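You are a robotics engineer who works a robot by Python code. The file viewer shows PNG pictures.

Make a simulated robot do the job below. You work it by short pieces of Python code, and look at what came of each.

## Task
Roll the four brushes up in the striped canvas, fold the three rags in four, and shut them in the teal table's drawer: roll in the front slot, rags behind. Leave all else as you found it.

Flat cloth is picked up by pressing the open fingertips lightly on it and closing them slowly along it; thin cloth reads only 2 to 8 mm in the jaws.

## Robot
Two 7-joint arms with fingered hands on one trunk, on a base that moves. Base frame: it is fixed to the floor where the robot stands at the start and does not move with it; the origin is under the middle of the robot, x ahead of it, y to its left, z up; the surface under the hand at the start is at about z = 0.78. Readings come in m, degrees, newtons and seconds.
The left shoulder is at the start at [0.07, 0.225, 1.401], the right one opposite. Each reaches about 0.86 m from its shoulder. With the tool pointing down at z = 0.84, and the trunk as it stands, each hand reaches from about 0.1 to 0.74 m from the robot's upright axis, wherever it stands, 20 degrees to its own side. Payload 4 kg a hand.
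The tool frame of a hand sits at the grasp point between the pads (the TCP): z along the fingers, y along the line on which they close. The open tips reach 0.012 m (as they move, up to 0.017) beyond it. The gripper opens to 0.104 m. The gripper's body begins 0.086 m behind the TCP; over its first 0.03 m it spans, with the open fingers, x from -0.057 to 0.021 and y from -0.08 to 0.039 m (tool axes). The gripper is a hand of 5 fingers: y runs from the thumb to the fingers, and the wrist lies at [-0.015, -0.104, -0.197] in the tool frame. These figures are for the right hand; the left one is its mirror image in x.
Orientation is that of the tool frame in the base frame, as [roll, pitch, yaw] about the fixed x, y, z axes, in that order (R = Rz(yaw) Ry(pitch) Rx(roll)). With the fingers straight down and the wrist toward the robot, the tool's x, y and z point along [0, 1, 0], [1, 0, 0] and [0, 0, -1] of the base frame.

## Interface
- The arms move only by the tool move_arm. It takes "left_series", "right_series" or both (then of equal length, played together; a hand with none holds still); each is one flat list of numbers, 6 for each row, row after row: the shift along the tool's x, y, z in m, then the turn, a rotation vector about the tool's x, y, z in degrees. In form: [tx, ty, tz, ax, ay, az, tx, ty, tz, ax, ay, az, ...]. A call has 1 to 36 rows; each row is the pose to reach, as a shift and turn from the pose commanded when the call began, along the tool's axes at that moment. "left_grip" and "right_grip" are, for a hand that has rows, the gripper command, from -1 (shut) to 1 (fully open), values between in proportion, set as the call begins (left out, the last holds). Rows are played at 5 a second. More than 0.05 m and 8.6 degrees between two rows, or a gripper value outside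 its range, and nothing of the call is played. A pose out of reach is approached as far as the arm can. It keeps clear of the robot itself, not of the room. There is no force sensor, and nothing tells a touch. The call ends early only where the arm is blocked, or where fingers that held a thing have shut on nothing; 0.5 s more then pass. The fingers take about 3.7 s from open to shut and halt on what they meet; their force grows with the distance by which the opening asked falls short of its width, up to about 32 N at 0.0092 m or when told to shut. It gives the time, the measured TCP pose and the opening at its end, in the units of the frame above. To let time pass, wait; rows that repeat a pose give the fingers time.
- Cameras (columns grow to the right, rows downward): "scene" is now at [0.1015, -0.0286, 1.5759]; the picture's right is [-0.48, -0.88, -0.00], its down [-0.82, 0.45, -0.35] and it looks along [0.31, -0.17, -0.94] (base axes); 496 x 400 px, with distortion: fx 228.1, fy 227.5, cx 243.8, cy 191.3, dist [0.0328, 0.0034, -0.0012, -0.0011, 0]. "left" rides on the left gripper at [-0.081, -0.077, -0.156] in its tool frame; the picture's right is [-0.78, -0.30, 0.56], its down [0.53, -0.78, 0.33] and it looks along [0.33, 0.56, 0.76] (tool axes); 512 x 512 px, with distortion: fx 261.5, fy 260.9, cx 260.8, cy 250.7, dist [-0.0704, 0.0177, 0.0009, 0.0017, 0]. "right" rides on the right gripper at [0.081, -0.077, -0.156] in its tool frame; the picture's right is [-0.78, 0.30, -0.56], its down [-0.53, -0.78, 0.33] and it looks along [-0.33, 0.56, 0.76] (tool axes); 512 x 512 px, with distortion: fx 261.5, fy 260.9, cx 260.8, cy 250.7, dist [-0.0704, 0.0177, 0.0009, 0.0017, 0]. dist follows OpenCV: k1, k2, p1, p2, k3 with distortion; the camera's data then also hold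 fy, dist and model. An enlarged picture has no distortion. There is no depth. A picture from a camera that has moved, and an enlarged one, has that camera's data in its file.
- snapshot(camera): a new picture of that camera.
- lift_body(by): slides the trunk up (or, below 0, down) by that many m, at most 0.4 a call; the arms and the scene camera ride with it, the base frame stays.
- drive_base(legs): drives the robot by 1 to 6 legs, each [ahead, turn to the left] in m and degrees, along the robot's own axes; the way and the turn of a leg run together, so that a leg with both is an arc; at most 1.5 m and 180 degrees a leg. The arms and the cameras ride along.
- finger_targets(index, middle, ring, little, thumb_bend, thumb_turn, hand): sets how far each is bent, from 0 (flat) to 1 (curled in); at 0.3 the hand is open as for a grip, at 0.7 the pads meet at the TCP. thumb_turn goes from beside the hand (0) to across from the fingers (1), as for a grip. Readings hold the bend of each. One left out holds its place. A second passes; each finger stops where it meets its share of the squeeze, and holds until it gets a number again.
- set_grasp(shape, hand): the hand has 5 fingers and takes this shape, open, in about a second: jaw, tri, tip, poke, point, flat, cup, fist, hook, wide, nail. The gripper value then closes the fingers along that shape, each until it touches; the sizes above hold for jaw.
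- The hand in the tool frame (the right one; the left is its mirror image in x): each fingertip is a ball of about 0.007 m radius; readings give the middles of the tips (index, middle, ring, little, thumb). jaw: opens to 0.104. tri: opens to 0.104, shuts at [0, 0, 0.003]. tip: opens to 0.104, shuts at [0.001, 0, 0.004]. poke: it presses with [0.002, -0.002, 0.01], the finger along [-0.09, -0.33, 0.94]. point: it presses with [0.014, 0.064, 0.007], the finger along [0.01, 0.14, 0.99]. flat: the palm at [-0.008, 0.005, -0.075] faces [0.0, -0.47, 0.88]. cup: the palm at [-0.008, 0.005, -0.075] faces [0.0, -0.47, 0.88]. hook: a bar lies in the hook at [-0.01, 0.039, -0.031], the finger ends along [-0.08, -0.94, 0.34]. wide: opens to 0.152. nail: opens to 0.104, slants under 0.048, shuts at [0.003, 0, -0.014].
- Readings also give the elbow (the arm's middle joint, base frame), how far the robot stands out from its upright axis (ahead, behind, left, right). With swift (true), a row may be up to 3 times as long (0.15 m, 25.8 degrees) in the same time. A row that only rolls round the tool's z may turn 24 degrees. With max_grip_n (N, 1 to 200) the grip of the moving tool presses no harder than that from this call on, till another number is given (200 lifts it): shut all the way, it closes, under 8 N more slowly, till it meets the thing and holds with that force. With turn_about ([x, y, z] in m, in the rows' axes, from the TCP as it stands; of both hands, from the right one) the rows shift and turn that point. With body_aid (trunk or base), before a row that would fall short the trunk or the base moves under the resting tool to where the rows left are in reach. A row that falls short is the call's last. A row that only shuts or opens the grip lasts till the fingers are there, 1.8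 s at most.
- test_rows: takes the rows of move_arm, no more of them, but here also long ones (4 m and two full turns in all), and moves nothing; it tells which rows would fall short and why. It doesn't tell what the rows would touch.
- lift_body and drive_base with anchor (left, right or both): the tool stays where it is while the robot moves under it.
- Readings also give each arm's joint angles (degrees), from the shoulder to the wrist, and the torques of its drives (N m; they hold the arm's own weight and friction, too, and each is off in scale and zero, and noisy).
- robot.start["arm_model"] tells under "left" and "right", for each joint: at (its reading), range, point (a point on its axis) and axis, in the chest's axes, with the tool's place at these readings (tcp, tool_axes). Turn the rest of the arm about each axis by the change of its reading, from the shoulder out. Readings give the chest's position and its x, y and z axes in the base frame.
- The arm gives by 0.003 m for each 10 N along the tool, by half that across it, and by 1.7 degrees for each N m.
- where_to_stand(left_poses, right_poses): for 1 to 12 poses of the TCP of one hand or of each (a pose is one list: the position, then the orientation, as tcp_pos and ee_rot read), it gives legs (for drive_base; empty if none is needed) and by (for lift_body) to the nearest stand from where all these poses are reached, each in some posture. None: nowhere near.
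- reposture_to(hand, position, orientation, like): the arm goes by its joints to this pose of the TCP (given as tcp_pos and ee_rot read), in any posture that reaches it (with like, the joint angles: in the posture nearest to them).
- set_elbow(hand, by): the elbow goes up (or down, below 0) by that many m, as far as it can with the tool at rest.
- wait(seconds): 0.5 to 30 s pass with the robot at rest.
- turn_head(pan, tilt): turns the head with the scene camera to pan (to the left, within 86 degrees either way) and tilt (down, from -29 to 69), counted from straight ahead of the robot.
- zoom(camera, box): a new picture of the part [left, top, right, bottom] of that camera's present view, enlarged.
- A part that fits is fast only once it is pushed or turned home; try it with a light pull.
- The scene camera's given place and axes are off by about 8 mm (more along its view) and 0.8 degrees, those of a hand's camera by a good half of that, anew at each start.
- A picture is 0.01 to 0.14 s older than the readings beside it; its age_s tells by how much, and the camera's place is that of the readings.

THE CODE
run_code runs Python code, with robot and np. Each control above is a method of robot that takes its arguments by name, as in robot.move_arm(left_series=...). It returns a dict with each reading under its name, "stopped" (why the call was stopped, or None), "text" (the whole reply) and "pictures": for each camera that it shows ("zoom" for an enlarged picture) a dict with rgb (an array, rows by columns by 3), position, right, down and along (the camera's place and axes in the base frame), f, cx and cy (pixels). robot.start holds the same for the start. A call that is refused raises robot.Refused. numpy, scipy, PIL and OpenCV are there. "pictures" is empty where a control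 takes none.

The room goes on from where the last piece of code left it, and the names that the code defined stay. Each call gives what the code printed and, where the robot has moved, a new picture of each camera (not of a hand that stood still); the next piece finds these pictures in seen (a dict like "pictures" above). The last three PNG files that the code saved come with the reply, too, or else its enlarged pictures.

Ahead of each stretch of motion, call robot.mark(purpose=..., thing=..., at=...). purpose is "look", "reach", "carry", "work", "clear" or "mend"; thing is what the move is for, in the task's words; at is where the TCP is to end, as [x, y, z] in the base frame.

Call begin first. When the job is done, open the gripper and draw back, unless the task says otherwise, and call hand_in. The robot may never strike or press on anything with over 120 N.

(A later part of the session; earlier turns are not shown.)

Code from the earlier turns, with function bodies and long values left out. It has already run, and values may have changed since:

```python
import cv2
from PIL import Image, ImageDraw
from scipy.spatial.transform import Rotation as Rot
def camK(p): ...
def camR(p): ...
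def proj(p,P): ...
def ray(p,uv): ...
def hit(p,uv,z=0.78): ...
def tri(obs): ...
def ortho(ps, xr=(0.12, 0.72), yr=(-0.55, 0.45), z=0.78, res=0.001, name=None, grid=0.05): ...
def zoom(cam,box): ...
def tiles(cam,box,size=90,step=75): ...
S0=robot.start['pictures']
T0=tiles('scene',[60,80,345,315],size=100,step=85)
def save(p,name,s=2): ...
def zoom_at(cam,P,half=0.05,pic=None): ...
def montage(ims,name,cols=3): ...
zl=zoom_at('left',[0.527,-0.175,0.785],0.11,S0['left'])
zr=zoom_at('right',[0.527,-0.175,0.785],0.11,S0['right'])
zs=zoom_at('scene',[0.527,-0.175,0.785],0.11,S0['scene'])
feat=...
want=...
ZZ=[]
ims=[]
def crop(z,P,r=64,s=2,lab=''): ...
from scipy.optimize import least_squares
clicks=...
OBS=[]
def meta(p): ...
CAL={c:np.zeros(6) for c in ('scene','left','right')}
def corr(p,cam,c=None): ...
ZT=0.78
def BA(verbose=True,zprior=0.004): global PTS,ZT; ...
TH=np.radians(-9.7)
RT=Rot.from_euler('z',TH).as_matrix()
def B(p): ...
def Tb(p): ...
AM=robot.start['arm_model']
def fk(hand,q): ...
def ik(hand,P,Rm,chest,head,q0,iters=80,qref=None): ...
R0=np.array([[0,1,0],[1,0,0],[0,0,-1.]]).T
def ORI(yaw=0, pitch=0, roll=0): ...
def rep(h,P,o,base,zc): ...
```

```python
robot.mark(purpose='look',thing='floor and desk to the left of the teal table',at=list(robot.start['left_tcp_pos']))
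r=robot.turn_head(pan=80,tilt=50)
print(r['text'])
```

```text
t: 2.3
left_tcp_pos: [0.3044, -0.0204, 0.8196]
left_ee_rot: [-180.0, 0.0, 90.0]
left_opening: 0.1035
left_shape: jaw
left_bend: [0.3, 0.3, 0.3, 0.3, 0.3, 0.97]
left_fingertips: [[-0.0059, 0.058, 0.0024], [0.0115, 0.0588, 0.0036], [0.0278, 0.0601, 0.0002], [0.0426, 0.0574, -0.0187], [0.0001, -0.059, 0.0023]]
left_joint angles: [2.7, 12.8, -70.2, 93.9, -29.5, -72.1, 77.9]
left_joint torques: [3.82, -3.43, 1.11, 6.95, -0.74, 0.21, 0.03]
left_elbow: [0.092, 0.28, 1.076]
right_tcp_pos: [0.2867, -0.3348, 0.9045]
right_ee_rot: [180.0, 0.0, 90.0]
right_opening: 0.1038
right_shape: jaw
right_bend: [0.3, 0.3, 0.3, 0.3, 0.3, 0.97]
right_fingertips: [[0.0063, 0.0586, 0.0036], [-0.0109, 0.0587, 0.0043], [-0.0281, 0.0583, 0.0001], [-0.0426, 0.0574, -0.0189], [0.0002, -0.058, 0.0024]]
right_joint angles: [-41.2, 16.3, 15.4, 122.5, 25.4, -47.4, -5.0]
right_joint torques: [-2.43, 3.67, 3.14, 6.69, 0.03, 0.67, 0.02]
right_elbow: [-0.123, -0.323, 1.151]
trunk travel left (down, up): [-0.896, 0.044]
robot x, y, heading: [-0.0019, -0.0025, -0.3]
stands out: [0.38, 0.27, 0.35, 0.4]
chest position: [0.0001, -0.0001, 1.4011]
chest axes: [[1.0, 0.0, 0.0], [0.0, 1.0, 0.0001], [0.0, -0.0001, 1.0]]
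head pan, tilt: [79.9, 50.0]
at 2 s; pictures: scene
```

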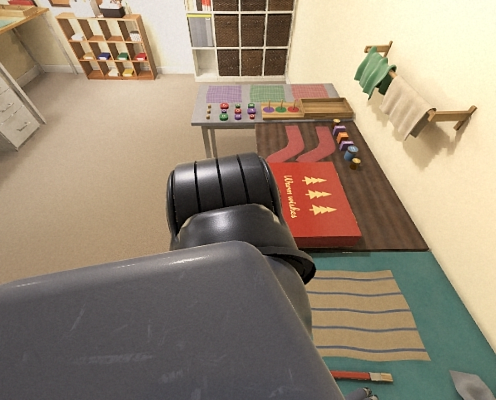

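```python
from scipy.interpolate import PchipInterpolator
from scipy.spatial.transform import Slerp
ST={}; CMD={}
def upd(r,sync=False):
    global LAST
    LAST=r
    for k,v in r.items():
        if k not in('pictures','text'): ST[k]=v
    if sync:
        for h in ('left','right'): CMD[h]=meas(h)
    return r
def meas(h): return np.array(ST[h+'_tcp_pos'],float),Rot.from_euler('xyz',ST[h+'_ee_rot'],degrees=True).as_matrix()
def ypr(R):
    return Rot.from_matrix(RT.T@R@R0.T).as_euler('ZYX',degrees=True)
def status(hs=('left','right')):
    for h in hs:
        p,R=meas(h);c,Rc=CMD[h]
        print(h,'tcp',Tb(p),'ypr',np.round(ypr(R),1),'err mm',np.round(Tb(p-c)*1000,1),'open',ST[h+'_opening'],'q',np.round(ST[h+'_joint angles']),'elb',np.round(Tb(ST[h+'_elbow']),2))
    print('t',ST['t'],'stopped',ST.get('stopped'),'chest',Tb(ST['chest position']))
upd(r,True)
def dense(h,wps,n=40):
    # wps: list of (pos_table, ori, step_m[, step_deg]); smooth path through them; returns positions, rotations, cumulative row cost
    P=[CMD[h][0]];Rs=[CMD[h][1]];S=[];A=[]
    for w in wps:
        P.append(B(w[0]));Rs.append(Rs[-1] if w[1] is None else (w[1] if np.shape(w[1])==(3,3) else ORI(*w[1])))
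        S.append(w[2] if len(w)>2 else 0.04);A.append(w[3] if len(w)>3 else 8.0)
    P=np.array(P);rr=Rot.from_matrix(np.array(Rs))
    c=[max(np.linalg.norm(P[i+1]-P[i])/S[i],np.degrees((rr[i+1]*rr[i].inv()).magnitude())/A[i],1e-3) for i in range(len(S))]
    return P,rr,np.array(c)
def sample(P,rr,c,N,smooth=True):
    t=np.r_[0,np.cumsum(c)];T=t[-1]
    x=np.arange(1,N+1)/N
    # gentle start and end
    a=min(0.3,1.2/N);vm=1/(1-a)
    s=np.where(x<a,vm*x*x/(2*a),np.where(x>1-a,1-vm*(1-x)**2/(2*a),vm*(x-a/2)))
    s=np.clip(s*T,0,T)
    pos=PchipInterpolator(t,P)(s) if (smooth and len(t)>2) else np.stack([np.interp(s,t,P[:,k]) for k in range(3)],1)
    return pos,Slerp(t,rr)(s)
def torows(h,pos,rr):
    p0,Rm=CMD[h]
    return np.c_[(pos-p0)@Rm,np.degrees((Rot.from_matrix(Rm).inv()*rr).as_rotvec())]
def okrows(h,pos,rr):
    p=np.r_[[CMD[h][0]],pos];q=Rot.concatenate([Rot.from_matrix(CMD[h][1]),rr])
    return np.linalg.norm(np.diff(p,axis=0),axis=1).max()<0.0495 and np.degrees((q[1:]*q[:-1].inv()).magnitude()).max()<8.5
def plan(L=None,R=None,smooth=True,minrows=1):
    D={h:dense(h,w) for h,w in(('left',L),('right',R)) if w}
    if len(D)==2 and len(L)==len(R):
        c=np.maximum(D['left'][2],D['right'][2]); D={h:(d[0],d[1],c) for h,d in D.items()}
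    N=max(minrows,int(np.ceil(max(d[2].sum() for d in D.values())+(1 if max(d[2].sum() for d in D.values())>1 else 0))))
    while True:
        out={h:sample(*d,N,smooth) for h,d in D.items()}
        if all(okrows(h,*o) for h,o in out.items()): return out
        N+=1
def test(L=None,R=None,**k):
    out=plan(L,R,**k);kw={}
    for h,(pos,rr) in out.items():
        idx=np.unique(np.linspace(0,len(pos)-1,min(36,len(pos))).round().astype(int))
        kw[h+'_series']=[float(x) for x in torows(h,pos[idx],rr[idx]).ravel()]
    t=robot.test_rows(**kw);print('rows',len(pos),t['text'][:700]);return t
def G(op): return float(np.clip(op/0.052-1,-1,1))
def move(L=None,R=None,lo=None,ro=None,force=None,smooth=True,minrows=1,quiet=False,**extra):
    out=plan(L,R,smooth,minrows);N=len(next(iter(out.values()))[0])
    for s in range(0,N,36):
        kw=dict(extra)
        for h,(pos,rr) in out.items():
            kw[h+'_series']=[float(x) for x in torows(h,pos[s:s+36],rr[s:s+36]).ravel()]
        if s==0:
            if lo is not None: kw['left_grip']=G(lo)
            if ro is not None: kw['right_grip']=G(ro)
            if force is not None: kw['max_grip_n']=force
        r=upd(robot.move_arm(**kw))
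        for h,(pos,rr) in out.items():
            e=min(s+36,N)-1;CMD[h]=(pos[e].copy(),rr[e].as_matrix())
        if r['stopped']:
            print('STOPPED',r['stopped']);print(r['text'][:500]);status(tuple(out))
            for h in out: CMD[h]=meas(h)
            raise RuntimeError('stopped')
    if not quiet: status(tuple(out))
    return r
def here(h,d=(0,0,0),step=0.04): return (Tb(CMD[h][0])+np.array(d),CMD[h][1],step)
def mark(purpose,thing,at): robot.mark(purpose=purpose,thing=thing,at=[float(x) for x in B(at)])
Lw=[(Tb([0.30,0.0,0.87]),None),(Tb([0.30,0.15,0.93]),(9.7,0,0))];Rw=[(Tb([0.295,-0.30,0.915]),None),(Tb([0.30,-0.15,0.93]),(9.7,0,0))]
t=test(Lw,Rw);print(t.keys())
status()
```

```text
rows 7 every row is in reach
left fingertips at the last pose, as now bent (base frame): [[0.358, 0.144, 0.927], [0.359, 0.161, 0.926], [0.36, 0.178, 0.93], [0.357, 0.193, 0.949], [0.241, 0.15, 0.928]]
right fingertips at the last pose, as now bent (base frame): [[0.358, -0.144, 0.927], [0.359, -0.161, 0.926], [0.359, -0.178, 0.93], [0.357, -0.193, 0.949], [0.241, -0.15, 0.928]]
dict_keys(['stopped', 'text', 'every row is in reach', 'left fingertips at the last pose, as now bent (base frame)', 'right fingertips at the last pose, as now bent (base frame)', 'pictures'])
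left tcp [0.3035 0.0312 0.8196] ypr [9.7 0.  0. ] err mm [0. 0. 0.] open 0.1035 q [  3.  13. -70.  94. -30. -72.  78.] elb [0.04 0.29 1.08]
right tcp [ 0.339  -0.2817  0.9045] ypr [ 9.7  0.  -0. ] err mm [0. 0. 0.] open 0.1038 q [-41.  16.  15. 122.  25. -47.  -5.] elb [-0.07 -0.34  1.15]
t 2.3 stopped None chest [ 0.0001 -0.0001  1.4011]
at 2 s; pictures: scene
```

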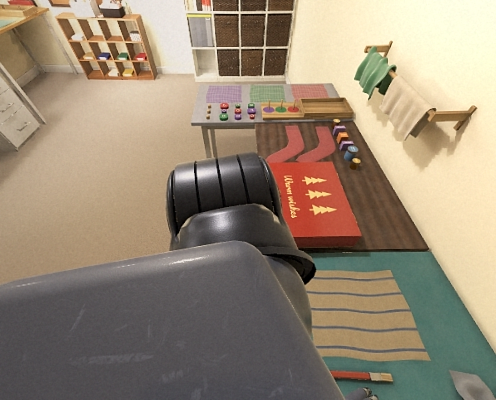

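```python
mark('reach','ready pose for the brushes, clear of the wall',Tb([0.30,-0.15,0.93]))
move(Lw,Rw,lo=0.04,ro=0.04)
upd(robot.turn_head(pan=0,tilt=55))
print(ST['stands out'])
```

```text
left tcp [0.2706 0.198  0.9308] ypr [ 9.7  0.  -0.1] err mm [ 0.2 -0.4  0.8] open 0.0391 q [ -2.  46. -60. 130. -16. -75.  73.] elb [-0.    0.45  1.16]
right tcp [ 0.3211 -0.0969  0.9303] ypr [ 9.6 -0.  -0. ] err mm [0.1 0.4 0.3] open 0.04 q [-32.  13. -21. 130. -17. -62.  28.] elb [-0.04 -0.3   1.12]
t 4.1 stopped None chest [ 0.0003 -0.0004  1.401 ]
[0.36, 0.27, 0.52, 0.36]
at 6 s; pictures: scene, right, left
```

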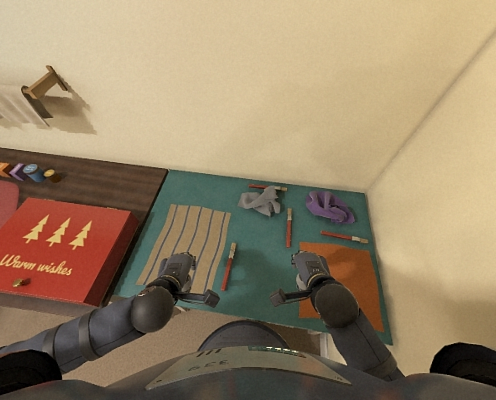

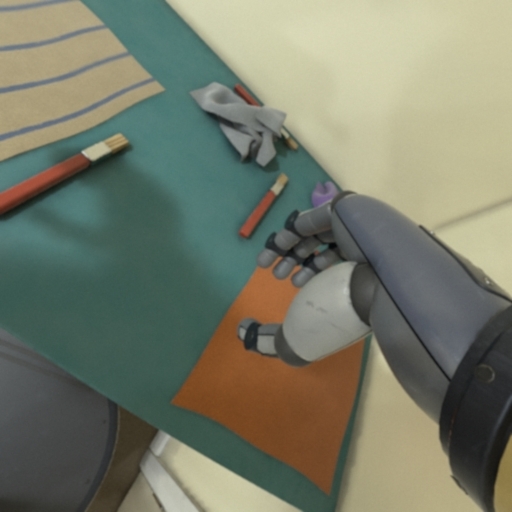

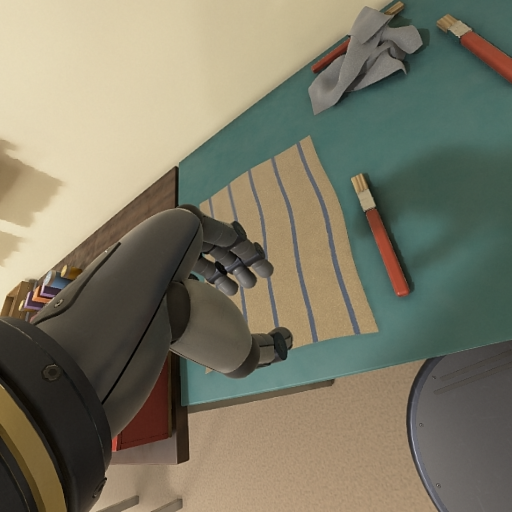

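```python
def snap(cam): return robot.snapshot(camera=cam)['pictures'][cam]
def nonteal(rgb):
    f=cv2.GaussianBlur(rgb.astype(np.float32),(0,0),1.0)
    return (f[...,0]+1)/(f[...,1]+1)
def autocorner(cam,pic,name,cen):
    z=zoom_at(cam,PTS[name],0.01,corr(pic,cam));q=corr(z,cam)
    uv=proj(q,PTS[name])[0];d=proj(q,PTS[name]+0.01*(PTS[name]-cen)/np.linalg.norm(PTS[name]-cen))[0]-uv;d/=np.linalg.norm(d)
    m=nonteal(z['rgb']);h,w=m.shape;Y,X=np.mgrid[:h,:w];near=np.hypot(X-uv[0],Y-uv[1])<45
    lo_,hi_=np.percentile(m[near],[15,93]);mk=((m>(lo_+min(hi_,1.6))/2)&near).astype(np.uint8)
    cs,_=cv2.findContours(mk,cv2.RETR_EXTERNAL,cv2.CHAIN_APPROX_NONE);c=max(cs,key=cv2.contourArea)[:,0].astype(float)
    i=np.argmax(c@d);Ls=[]
    for sg in(1,-1):
        pts=c[[(i+sg*k)%len(c) for k in range(5,22)]];vx,vy,x0,y0=cv2.fitLine(pts.astype(np.float32),cv2.DIST_L2,0,0.01,0.01).ravel();Ls.append((np.array([x0,y0]),np.array([vx,vy])))
    t=np.linalg.solve(np.c_[Ls[0][1],-Ls[1][1]],Ls[1][0]-Ls[0][0]);X_=Ls[0][0]+t[0]*Ls[0][1]+0.6*d
    im=z['rgb'].copy();cv2.circle(im,tuple(int(round(a)) for a in X_),3,(255,0,0),1)
    zz=dict(q);zz['rgb']=im
    return (cam,meta(z),name,tuple(X_)),crop(zz,PTS[name],lab=cam+' '+name)[0],X_-uv
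ocen=np.mean([PTS[k] for k in PTS if k[:2]=='o_'],0);ccen=np.mean([PTS[k] for k in PTS if k[:2]=='c_'],0)
def addobs(want):
    new=[];ims=[];pics={c:snap(c) for c in {w[0] for w in want}}
    for cam,n in want:
        try:
            o,im,e=autocorner(cam,pics[cam],n,ocen if n[0]=='o' else ccen);new.append(o);ims.append(im);print(cam,n,np.round(e,1))
        except Exception as ex: print(cam,n,'fail',ex)
    montage(ims,'a.png',cols=5);return new
new=addobs([('scene',n) for n in('o_fl','o_fr','o_nl','o_nr','c_fl','c_fr','c_nl')]+[('left',n) for n in('c_fr','c_nr')]+[('right',n) for n in('o_nl','o_nr','c_fr')])
```

```text
scene o_fl [ 1.1 -1.3]
scene o_fr [ 2.8 -1.4]
scene o_nl [1.9 1.4]
scene o_nr [ 5.1 -0. ]
scene c_fl [1.3 0.9]
scene c_fr [ 2.5 -0.5]
scene c_nl [2.1 2.1]
left c_fr [ 0.6 -3.6]
left c_nr [-0.7 -0.1]
right o_nl [-3.9 -5.8]
right o_nr [2.5 2.1]
right c_fr [7.5 4.7]
at 6 s; pictures: a.png
```

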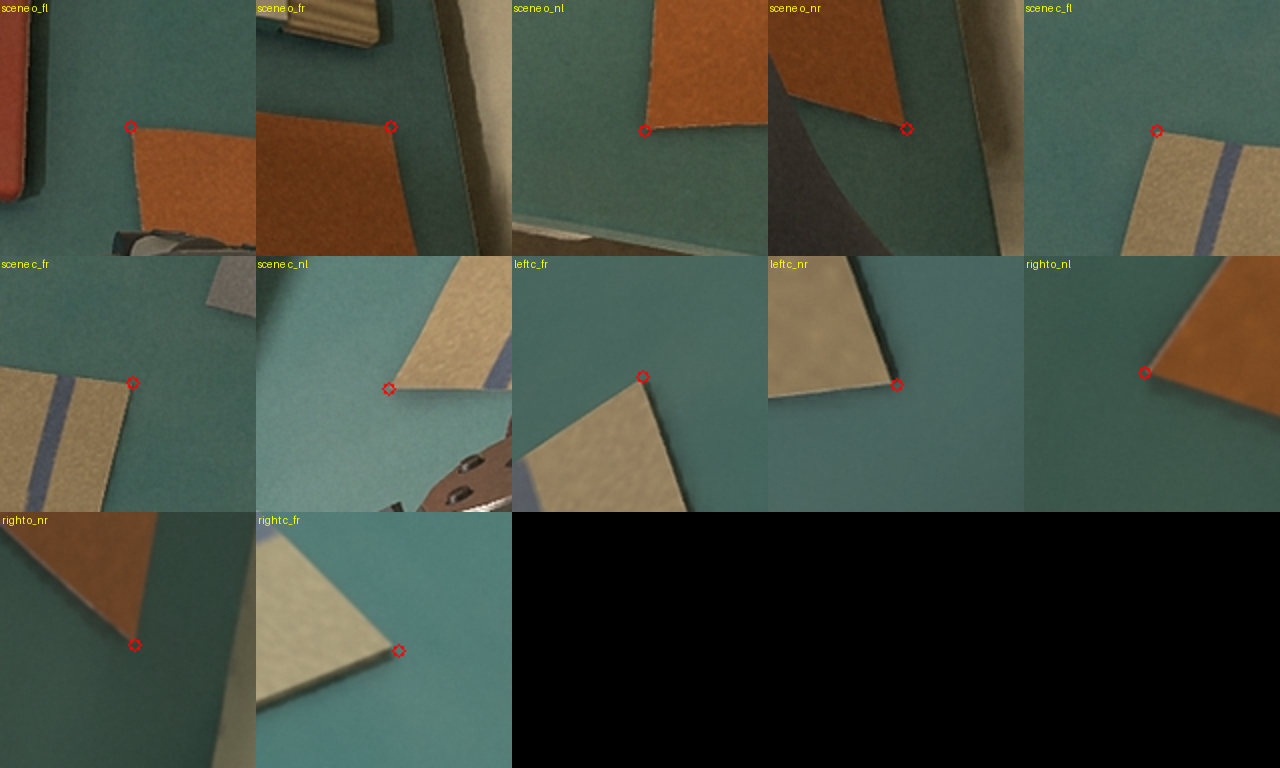

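```python
OBS+=new; BA()
mark('reach','stand in front of the canvas, away from the wall',[-0.1,0.0,0.93])
r=upd(robot.drive_base(legs=[[-0.24,-52],[-0.2,42.3]]),True)
print(r['text']);status()
```

```text
cost 10.818321582756326 ZT 0.7801396303903804 n 115 max 1.8829096070791758
scene [-0.331   2.0995  3.3642] [0.1297 0.3115 0.563 ]
left [-3.2468 -1.7035  0.2336] [ 0.0671  0.0286 -0.1575]
right [-0.1433  4.1424  2.1282] [-0.2233 -0.1292 -0.0942]
b2f0 [ 0.5758 -0.179   0.7915]
b2f1 [ 0.5713 -0.1928  0.7934]
b2f2 [ 0.5439 -0.1882  0.7929]
b2f3 [ 0.5488 -0.175   0.7912]
c_fl [0.6356 0.2982 0.7823]
c_fr [0.5889 0.0478 0.7822]
c_nl [0.3185 0.3609 0.7821]
c_nr [0.2728 0.1103 0.782 ]
o_fl [ 0.462  -0.2099  0.7822]
o_fr [ 0.4261 -0.456   0.7821]
o_nl [ 0.2139 -0.1687  0.7821]
o_nr [ 0.1766 -0.4157  0.7822]
t_bl [0.8275 0.3342 0.78  ]
t_br [ 0.6798 -0.5198  0.7801]
t: 11.3
left_tcp_pos: [-0.0534, 0.2991, 0.93]
left_ee_rot: [-179.9, 0.0, 80.1]
left_opening: 0.0391
left_shape: jaw
left_bend: [0.55, 0.55, 0.55, 0.55, 0.55, 1.0]
left_fingertips: [[-0.0061, 0.0271, 0.0036], [0.0116, 0.027, 0.0026], [0.0262, 0.0277, 0.0], [0.042, 0.031, -0.0119], [0.0007, -0.0266, 0.0029]]
left_joint angles: [-2.0, 45.6, -60.0, 130.1, -16.0, -75.0, 72.9]
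left_joint torques: [3.2, 3.86, 2.71, 6.5, -0.74, 0.22, 0.02]
left_elbow: [-0.228, 0.632, 1.158]
right_tcp_pos: [-0.1052, 0.0033, 0.9302]
right_ee_rot: [-179.9, 0.0, 80.1]
right_opening: 0.0406
right_shape: jaw
right_bend: [0.55, 0.55, 0.55, 0.54, 0.54, 1.0]
right_fingertips: [[0.0065, 0.0264, 0.0043], [-0.0107, 0.0269, 0.0042], [-0.0275, 0.0269, 0.0006], [-0.0431, 0.0299, -0.0119], [0.0002, -0.0283, 0.0031]]
right_joint angles: [-32.6, 12.8, -20.5, 130.1, -16.9, -61.8, 27.3]
right_joint torques: [-0.85, -0.1, 0.5, 7.26, -0.31, 0.5, -0.03]
right_elbow: [-0.512, -0.069, 1.118]
trunk travel left (down, up): [-0.896, 0.044]
robot x, y, heading: [-0.3763, 0.2007, -9.7]
stands out: [0.36, 0.27, 0.52, 0.36]
chest position: [-0.3745, 0.2024, 1.401]
chest axes: [[0.9852, -0.1717, -0.0005], [0.1717, 0.9852, 0.0], [0.0005, -0.0001, 1.0]]
head pan, tilt: [0.0, 55.1]
left tcp [-0.103   0.2858  0.93  ] ypr [-0.2  0.1 -0. ] err mm [0. 0. 0.] open 0.0391 q [ -2.  46. -60. 130. -16. -75.  73.] elb [-0.33  0.58  1.16]
right tcp [-0.1043 -0.0145  0.9302] ypr [-0.2  0.1 -0. ] err mm [0. 0. 0.] open 0.0406 q [-33.  13. -20. 130. -17. -62.  27.] elb [-0.49 -0.15  1.12]
t 11.3 stopped None chest [-0.4032  0.1364  1.401 ]
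at 11 s; pictures: scene, right, left
```

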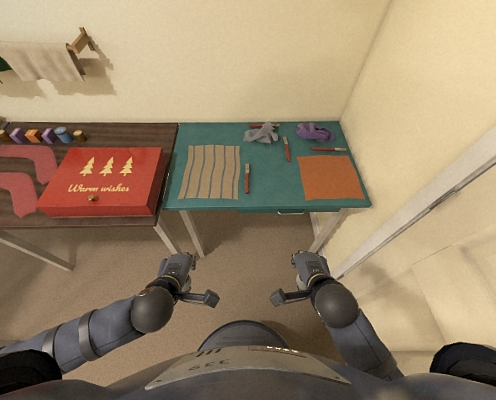

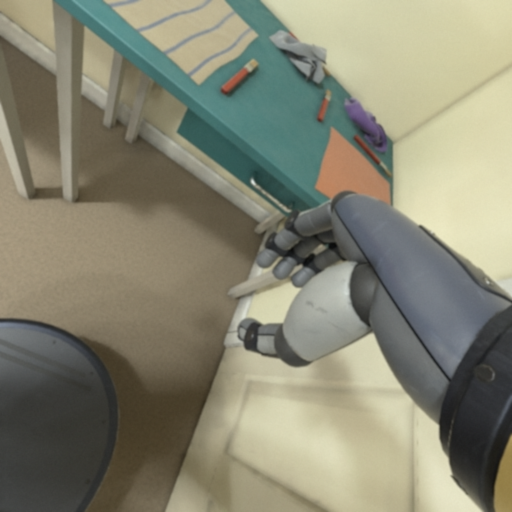

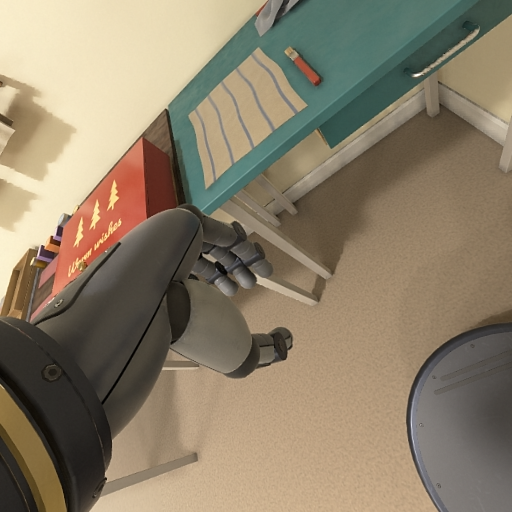

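```python
S1={c:snap(c) for c in('scene','left','right')}
Pd=B([0.22,-0.1,0.70])
d1=zoom_at('scene',Pd,0.3,S1['scene']);d2=zoom_at('left',Pd,0.26,S1['left']);d3=zoom_at('right',Pd,0.26,S1['right'])
Ph=B([0.2,-0.1,0.70])
d4=zoom_at('scene',Ph,0.12,S1['scene']);d5=zoom_at('left',Ph,0.11,S1['left']);d6=zoom_at('right',Ph,0.11,S1['right'])
new=addobs([('scene',n) for n in('o_fl','o_fr','o_nl','o_nr','c_fl','c_fr','c_nl','c_nr')]+[('left',n) for n in('c_fr','c_nr','c_nl')]+[('right',n) for n in('o_nl','o_fl','c_nr')])
montage([z['rgb'] for z in (d1,d2,d3,d4,d5,d6)],'b.png')
```

```text
scene o_fl [-2.5  0.4]
scene o_fr [-1.7  0.8]
scene o_nl [-1.2  0.6]
scene o_nr [-1.6  1.1]
scene c_fl [-0.6 -1.1]
scene c_fr [-1.4  1.2]
scene c_nl [ 0.4 -0.1]
scene c_nr [-0.8  0.7]
left c_fr [-1.3 -3.1]
left c_nr [1.1 1.1]
left c_nl [-1.2 -1.5]
right o_nl [-4.6  1.4]
right o_fl [-4.7 -1.3]
right c_nr [-2.4  3.5]
at 11 s; pictures: a.png, b.png
```

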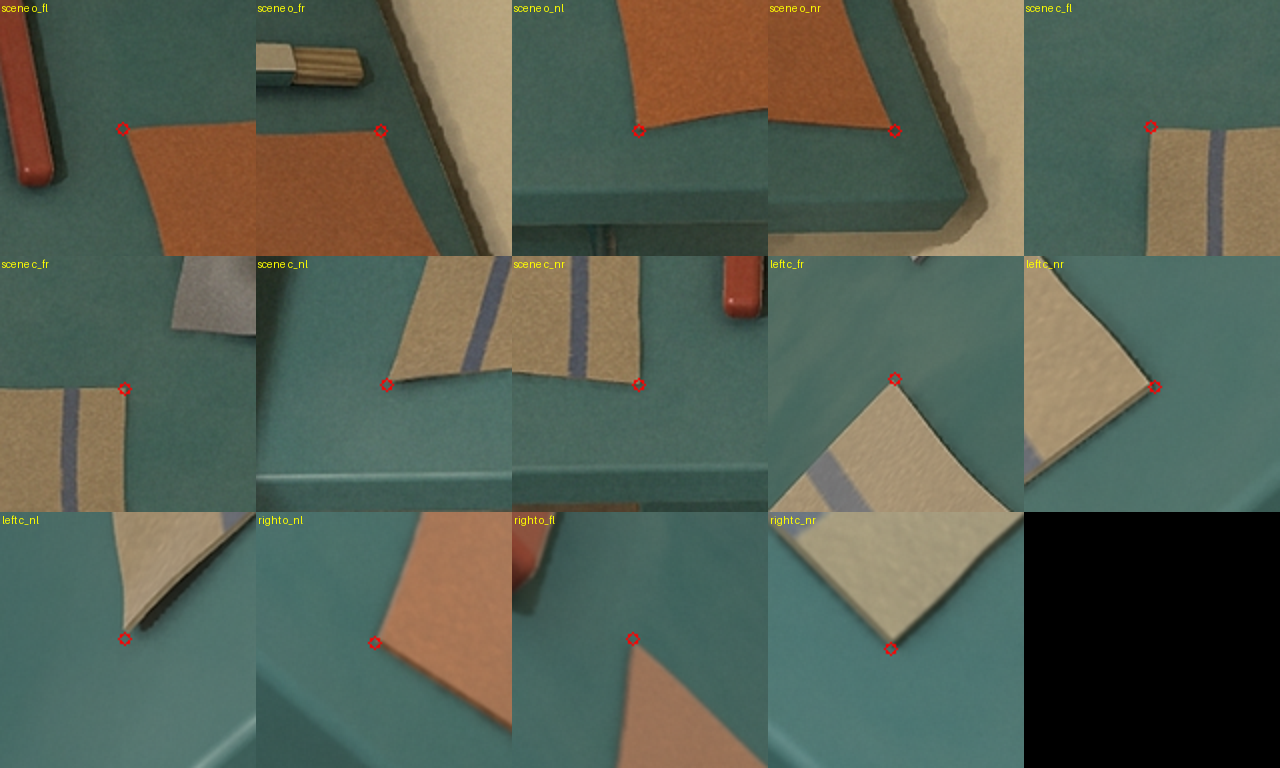

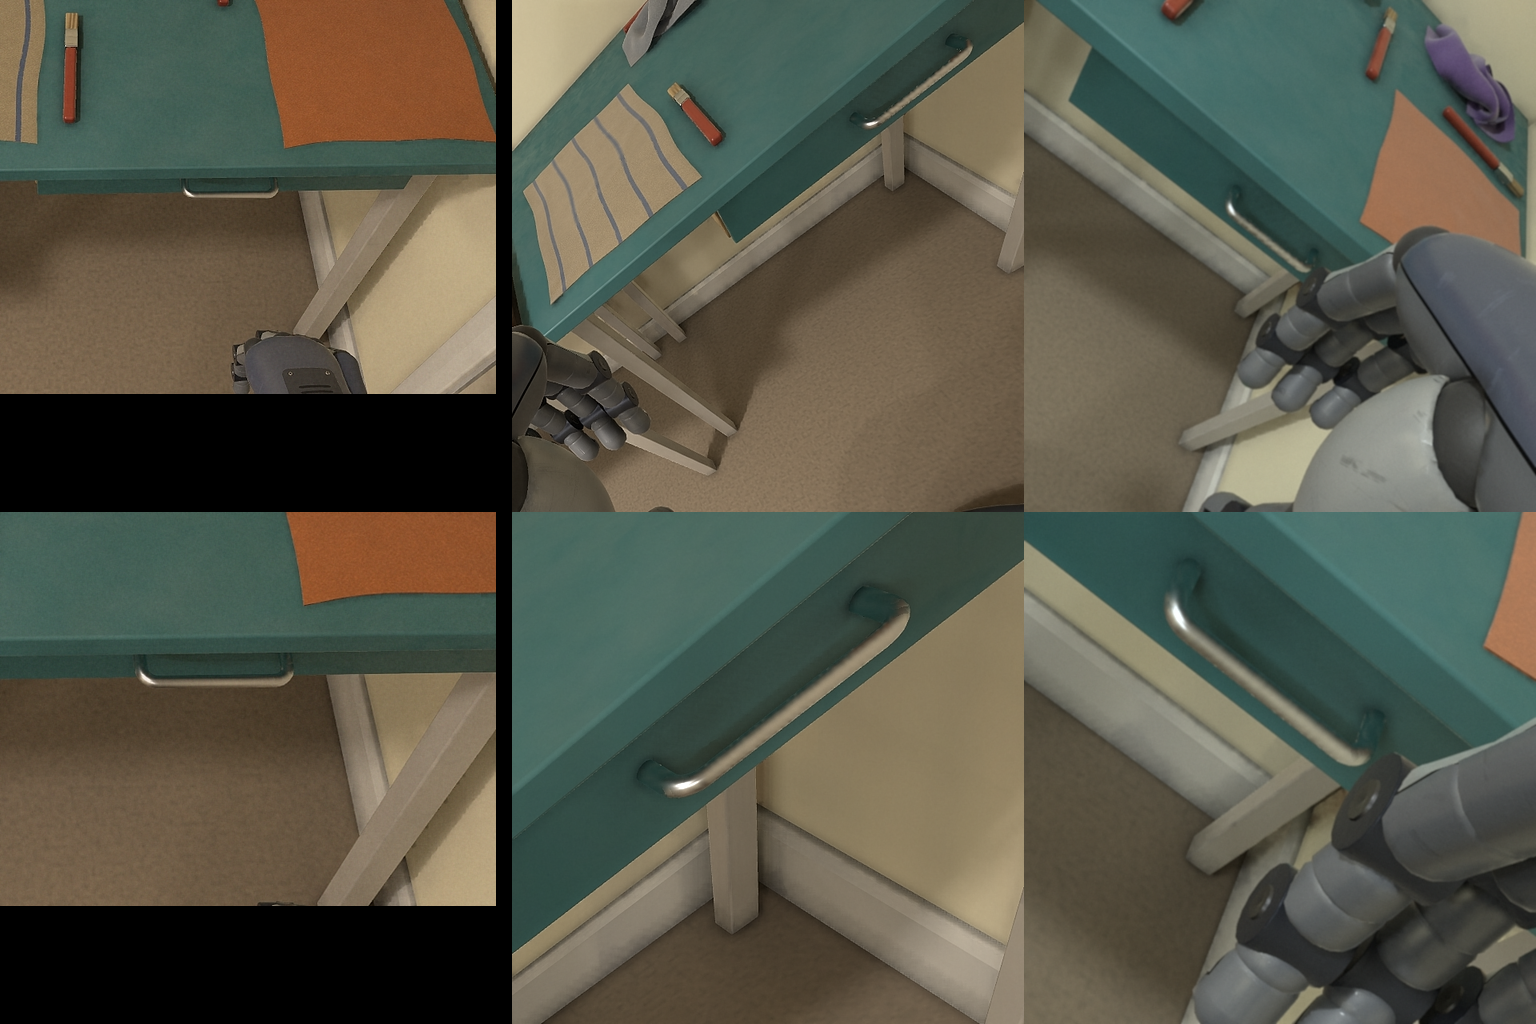

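```python
OBS+=[o for o in new if not(o[0]=='left' and o[2]=='c_nl')]; BA(False); print(ZT,CAL)
def T3(*obs):
    X,e=tri([(corr(p,c),uv) for c,p,uv in obs]);return Tb(X),e
print('front bottom-left',T3(('scene',d1,(39,194)),('left',d2,(224,242)),('right',d3,(45,100))))
print('post L',T3(('left',d5,(141,264)),('right',d6,(163,62))))
print('post R',T3(('left',d5,(354,88)),('right',d6,(348,208))))
def hitu(c,p,uv,u):
    q=corr(p,c);o=Tb(q['position']);v=Tb(ray(q,uv)[0]);return o+v*(u-o[0])/v[0]
for u in (0.19,0.195,0.2,0.205): print(u,hitu('scene',d4,(215,169),u),hitu('left',d5,(278,196),u),hitu('right',d6,(246,177),u))
print('br',hitu('scene',d1,(404,189),0.235))
print('legs',Tb(hit(corr(d2,'left'),(222,433),0)),Tb(hit(corr(d3,'right'),(158,443),0)))
def H(c,p,uv,z=None): return Tb(hit(corr(p,c),uv,ZT+0.002 if z is None else z))
print('table front edge',H('scene',d4,(250,125),ZT),H('left',d5,(200,170),ZT))
def orthoT(ps,ur=(0.18,0.8),vr=(-0.42,0.5),z=None,res=0.001,name='o.png',grid=0.05):
    # ps: list of (cam,pic); picture in the table frame: up=+u, left=+v
    Q=[]
    for c,p in ps:
        q=corr(p,c)
        for k in('position','right','down','along'): q[k]=Tb(q[k])
        Q.append(q)
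    return ortho(Q,ur,vr,ZT+0.002 if z is None else z,res,name,grid)
orthoT([('scene',t) for t in [S0['scene']]+T0],z=0.793);
for n in PTS: print(n,Tb(PTS[n]))
```

```text
0.7801489564296185 {'scene': array([-0.0022,  0.0032,  0.0024,  0.0035,  0.0082,  0.0101]), 'left': array([-0.003 , -0.0025, -0.0002, -0.0003,  0.0009, -0.0025]), 'right': array([-0.0005,  0.0051,  0.0013, -0.0033,  0.    , -0.0002])}
front bottom-left (array([0.2544, 0.1549, 0.6571]), [0.0006, 0.0008, 0.0004])
post L (array([ 0.248 , -0.0247,  0.7039]), [0.0006, 0.0006])
post R (array([ 0.246 , -0.1315,  0.708 ]), [0.0001, 0.0001])
0.19 [ 0.19   -0.0651  0.7622] [ 0.19   -0.0557  0.7361] [ 0.19   -0.0686  0.7358]
0.195 [ 0.195  -0.0673  0.7533] [ 0.195  -0.0593  0.7313] [ 0.195  -0.0704  0.7312]
0.2 [ 0.2    -0.0695  0.7444] [ 0.2    -0.0629  0.7265] [ 0.2    -0.0721  0.7265]
0.205 [ 0.205  -0.0717  0.7356] [ 0.205  -0.0664  0.7217] [ 0.205  -0.0739  0.7219]
br [ 0.235  -0.2992  0.6907]
legs [[0.2799 0.4134 0.    ]] [[ 0.2851 -0.3411  0.    ]]
table front edge [[ 0.2144 -0.0898  0.7801]] [[ 0.1859 -0.0195  0.7801]]
b2f0 [ 0.5979 -0.0799  0.7916]
b2f1 [ 0.5959 -0.0943  0.7935]
b2f2 [ 0.5679 -0.0944  0.793 ]
b2f3 [ 0.5705 -0.0805  0.7913]
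c_fl [0.5763 0.4004 0.7823]
c_fr [0.5725 0.1458 0.7823]
c_nl [0.2533 0.4088 0.7822]
c_nr [0.2501 0.1543 0.7817]
o_fl [ 0.4909 -0.1294  0.7823]
o_fr [ 0.4966 -0.3788  0.7821]
o_nl [ 0.2385 -0.1306  0.782 ]
o_nr [ 0.2431 -0.3806  0.7822]
t_bl [0.7588 0.4678 0.78  ]
t_br [ 0.7586 -0.3996  0.7802]
at 11 s; pictures: o.png
```

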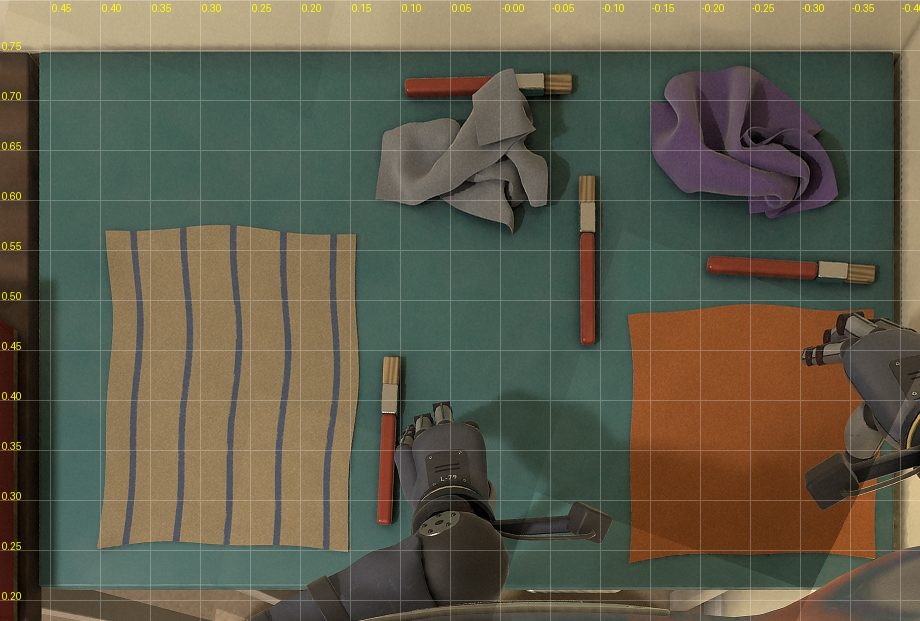

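```python
mark('reach','stand at the teal table for the brushes and canvas',[0.295,-0.015,0.83])
r=upd(robot.drive_base(legs=[[0.40,0]]),True);print(r['stopped'])
r=upd(robot.lift_body(by=-0.10),True);status();print(ST['stands out'],ST['robot x, y, heading'])
```

```text
None
left tcp [0.2976 0.2844 0.8302] ypr [-0.2  0.  -0. ] err mm [0. 0. 0.] open 0.0391 q [ -2.  46. -60. 130. -16. -75.  73.] elb [0.07 0.58 1.06]
right tcp [ 0.2958 -0.0159  0.8308] ypr [-0.1  0.   0. ] err mm [0. 0. 0.] open 0.0406 q [-33.  13. -21. 130. -17. -62.  27.] elb [-0.09 -0.16  1.02]
t 15.7 stopped None chest [-0.0032  0.1345  1.301 ]
[0.36, 0.27, 0.52, 0.36] [0.0199, 0.1327, -9.8]
at 16 s; pictures: scene, right, left
```

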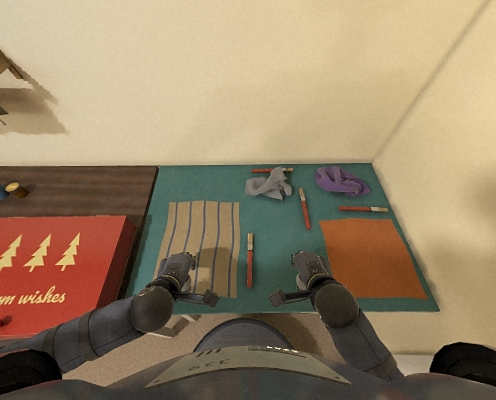

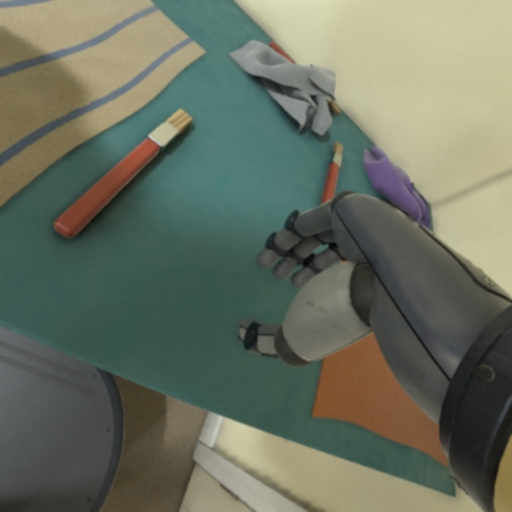

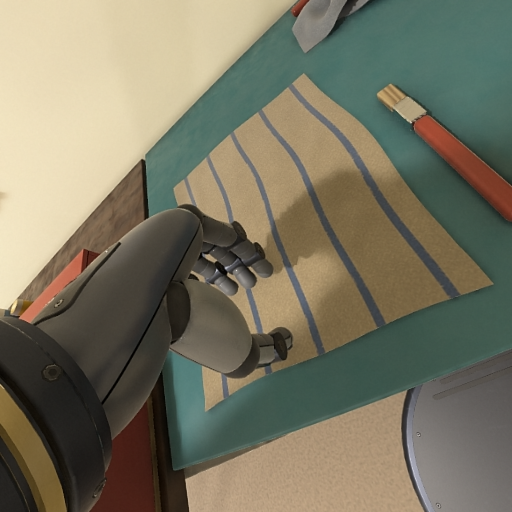

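```python
new=addobs([('scene',n) for n in('o_fl','o_fr','o_nr','c_fl','c_fr','c_nr')]+[('left',n) for n in('c_fr','c_nr','c_nl','c_fl')]+[('right',n) for n in('o_nl','c_fr')])
S2={c:snap(c) for c in('scene','left','right')}
def survey(ur=(0.2,0.78),vr=(-0.42,0.48),z=None,res=0.001,name='o.png',size=None,grid=0.05):
    p=snap('scene');q=corr(p,'scene')
    uv=proj(q,B([[u,v,0.79] for u in ur for v in vr]));x0,y0=np.maximum(uv.min(0)-6,0);x1,y1=np.minimum(uv.max(0)+6,[495,399])
    size=size or (84 if res<0.0009 else 120);Z=[]
    nx=max(1,int(np.ceil((x1-x0-8)/(size-8))));ny=max(1,int(np.ceil((y1-y0-8)/(size*0.8-8))))
    for a in (np.linspace(x0,x1-size,nx) if nx>1 else [(x0+x1-size)/2]):
        for b in (np.linspace(y0,y1-size*0.8,ny) if ny>1 else [(y0+y1-size*0.8)/2]):
            a_=min(max(a,0),496-size);b_=min(max(b,0),400-size*0.8)
            Z.append(('scene',zoom('scene',[a_,b_,a_+size,b_+size*0.8])))
    global LASTZ
    LASTZ=[('scene',p)]+Z
    return orthoT(LASTZ,ur,vr,z,res,name,grid)
OBS+=[o for o in new]; BA(False); print(ZT,CAL)
survey(z=0.793);
```

```text
scene o_fl [-0.1  0. ]
scene o_fr [ 0.1 -0.1]
scene o_nr [0.7 0. ]
scene c_fl [ 0.3 -0.7]
scene c_fr [-0.4 -0.5]
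scene c_nr [0.5 0.8]
left c_fr [-2.6  1.8]
left c_nr [-3.2  4.6]
left c_nl [-5.   4.2]
left c_fl [-1.9 -0.9]
right o_nl [-2.1  1.3]
right c_fr [1.4 0.4]
0.7797216076840893 {'scene': array([-0.002 ,  0.0029,  0.0027,  0.0033,  0.0078,  0.0104]), 'left': array([-0.0024, -0.003 ,  0.0004, -0.0008,  0.0001, -0.0027]), 'right': array([-0.0007,  0.0049,  0.0016, -0.0037,  0.0001, -0.0005])}
at 16 s; pictures: a.png, o.png
```

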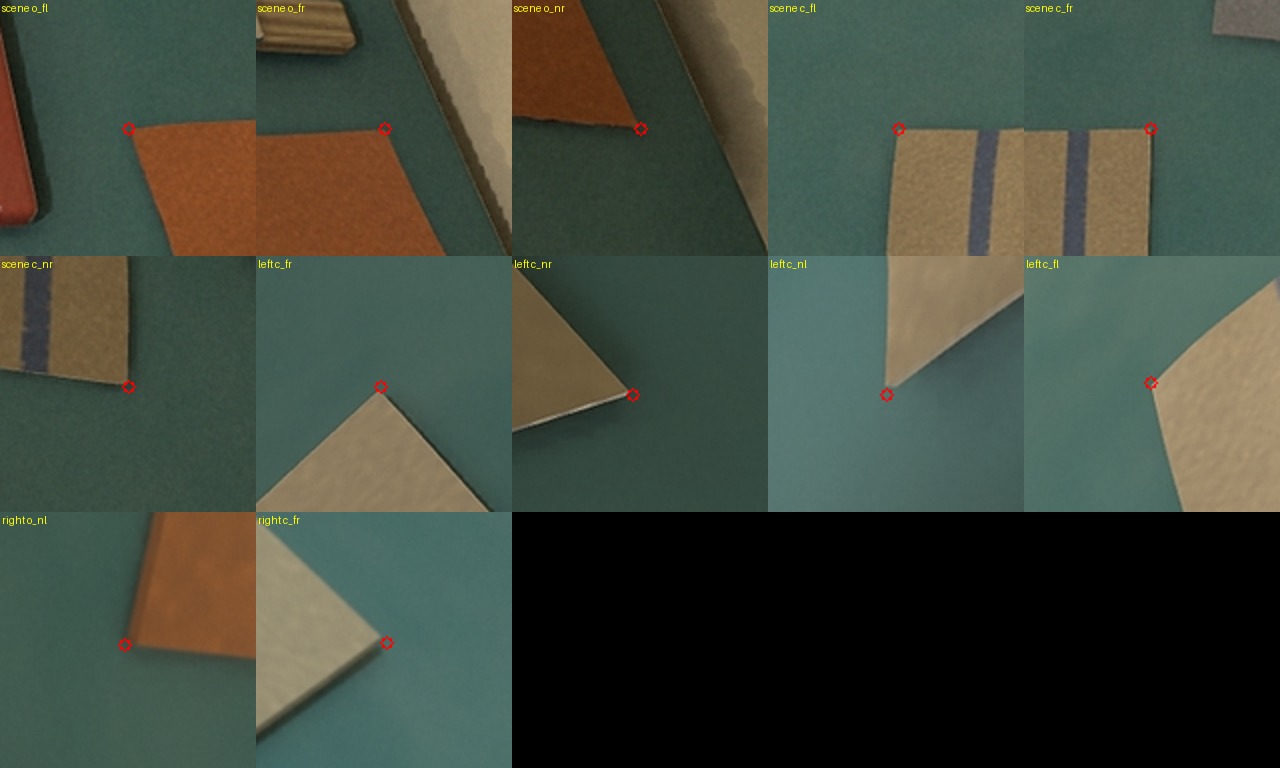

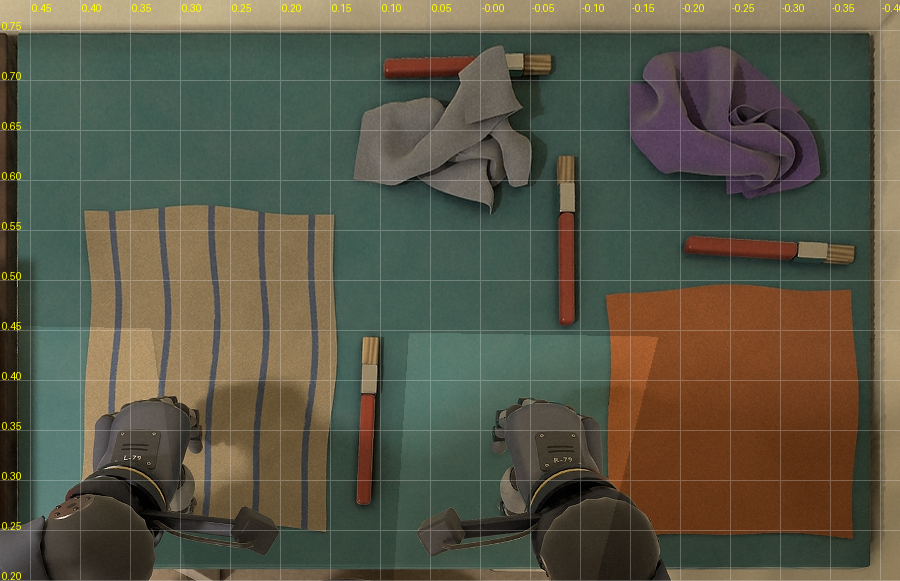

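```python
mark('reach','brush at the right',[0.5315,-0.28,0.7925])
move(L=[([0.29,0.33,0.88],None),([0.27,0.44,0.94],(-10,0,-10))],
     R=[([0.40,-0.13,0.865],None),([0.515,-0.265,0.855],(-3.4,0,0)),([0.5315,-0.28,0.825],(-3.4,0,0),0.025)],ro=0.032)
def handview(h,P,half=0.1,z=None,res=0.0004,name='h.png',grid=0.02):
    p=snap(h);zz=zoom_at(h,B(P),half*1.2,corr(p,h))
    return orthoT([(h,p),(h,zz)],(P[0]-half,P[0]+half),(P[1]-half,P[1]+half),P[2] if z is None else z,res,name,grid)
handview('right',[0.53,-0.28,0.793],0.11);print(ST['right_fingertips'])
```

```text
left tcp [0.2852 0.358  0.8993] ypr [-2.9  0.3 -2.8] err mm [ 15.2 -82.  -40.7] open 0.0391 q [ -6.  70. -51. 144.  -5. -64.  79.] elb [0.07 0.66 1.18]
right tcp [ 0.4427 -0.1809  0.8637] ypr [-1.4  0.3  0.2] err mm [-88.8  99.1  38.7] open 0.0301 q [-10.  31.  -2. 115.  21. -66.  16.] elb [ 0.04 -0.26  1.02]
t 17.4 stopped None chest [-0.0036  0.1347  1.301 ]
[[0.0054, 0.0232, 0.0045], [-0.0113, 0.023, 0.0035], [-0.0276, 0.0227, 0.0], [-0.0427, 0.0268, -0.0116], [0.0007, -0.0239, 0.0029]]
at 17 s; pictures: scene, right, left, h.png
```

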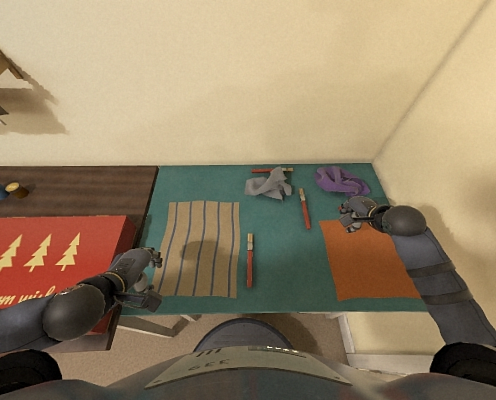

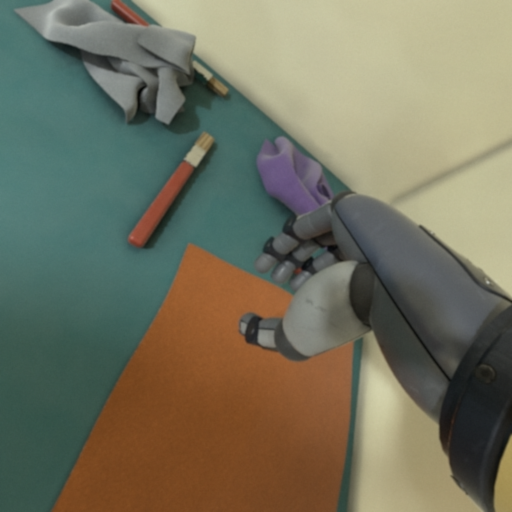

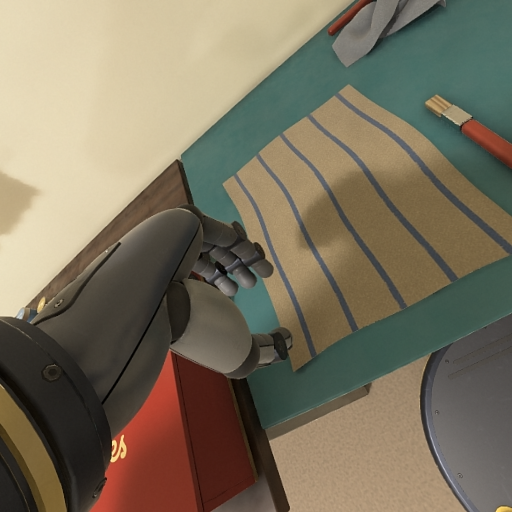

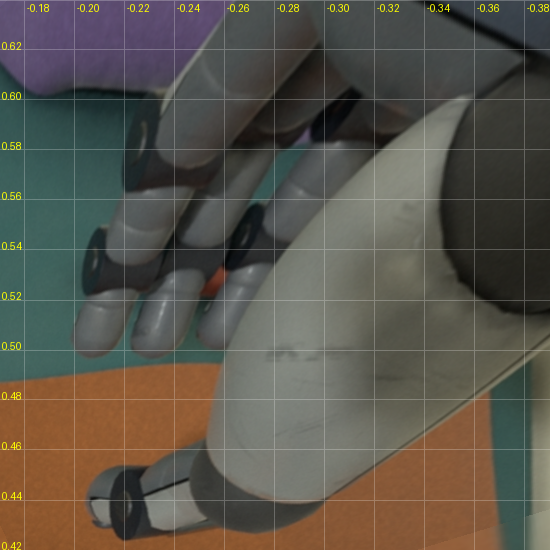

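```python
print(LAST['text'][:400]); print([k for k in LAST if k not in robot.start])
upd(LAST,True)
_move=move
def move(L=None,R=None,pre=True,**k):
    if pre:
        out=plan(L,R,k.get('smooth',True),k.get('minrows',1));kw={}
        for h,(pos,rr) in out.items():
            idx=np.unique(np.linspace(0,len(pos)-1,min(36,len(pos))).round().astype(int))
            kw[h+'_series']=[float(x) for x in torows(h,pos[idx],rr[idx]).ravel()]
        t=robot.test_rows(**kw)
        if 'every row is in reach' not in t['text']:
            print(t['text'][:900]);raise RuntimeError('not in reach, nothing moved')
    r=_move(L,R,**k)
    for h,w in(('left',L),('right',R)):
        if w and np.linalg.norm(meas(h)[0]-CMD[h][0])>0.015:
            print('SHORT',r['text'][:400])
            for hh,ww in(('left',L),('right',R)):
                if ww: CMD[hh]=meas(hh)
            raise RuntimeError('fell short')
    return r
t=test(L=[([0.32,0.47,0.92],(-25,0,-10))])
t=test(R=[([0.515,-0.265,0.855],(-3.4,0,0)),([0.5315,-0.28,0.825],(-3.4,0,0),0.025)])
```

```text
t: 17.4
left_tcp_pos: [0.3414, 0.3048, 0.8993]
left_ee_rot: [-179.7, 2.8, 77.4]
left_opening: 0.0391
left_shape: jaw
left_bend: [0.55, 0.55, 0.55, 0.55, 0.55, 1.0]
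left_fingertips: [[-0.0061, 0.0271, 0.0036], [0.0116, 0.027, 0.0026], [0.0262, 0.0277, 0.0], [0.042, 0.031, -0.0119], [0.0007, -0.0266, 0.0029]]
left_joint angles: [-6.4, 70.3, -50.9, 143.9, -5.0, -64.5, 79.0]
left_joint torques: [3.36,
['left hand out of reach, approached as far as the arm can', "left joints allow a turn about the tool's z of", "right joints allow a turn about the tool's z of"]
rows 4 every row is in reach
left fingertips at the last pose, as now bent (base frame): [[0.413, 0.388, 0.917], [0.423, 0.402, 0.915], [0.433, 0.415, 0.915], [0.445, 0.428, 0.924], [0.372, 0.424, 0.917]]
rows 6 every row is in reach
right fingertips at the last pose, as now bent (base frame): [[0.501, -0.365, 0.821], [0.498, -0.381, 0.821], [0.494, -0.397, 0.826], [0.493, -0.413, 0.838], [0.454, -0.36, 0.822]]
at 17 s; pictures: scene
```

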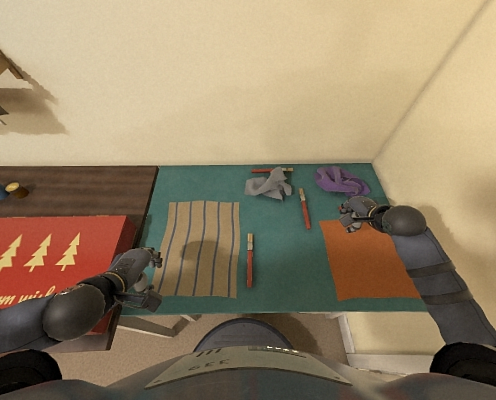

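```python
move(L=[([0.32,0.47,0.925],(-25,0,-10))],R=[([0.515,-0.265,0.85],(-3.4,0,0)),([0.5315,-0.28,0.82],(-3.4,0,0),0.025)])
handview('right',[0.53,-0.28,0.793],0.11);
```

```text
left tcp [0.3201 0.4698 0.9251] ypr [-24.8  -0.2 -10.2] err mm [ 0.1 -0.2  0.1] open 0.0391 q [-10. 102. -43. 126.  10.  -5.  75.] elb [0.09 0.68 1.36]
right tcp [ 0.5317 -0.2795  0.8204] ypr [-3.1 -0.3 -0.3] err mm [0.2 0.5 0.4] open 0.0301 q [  6.  34.  -3.  85.  32. -53.   3.] elb [ 0.12 -0.27  1.03]
t 19.1 stopped None chest [-0.0035  0.1346  1.301 ]
at 19 s; pictures: scene, right, left, h.png
```

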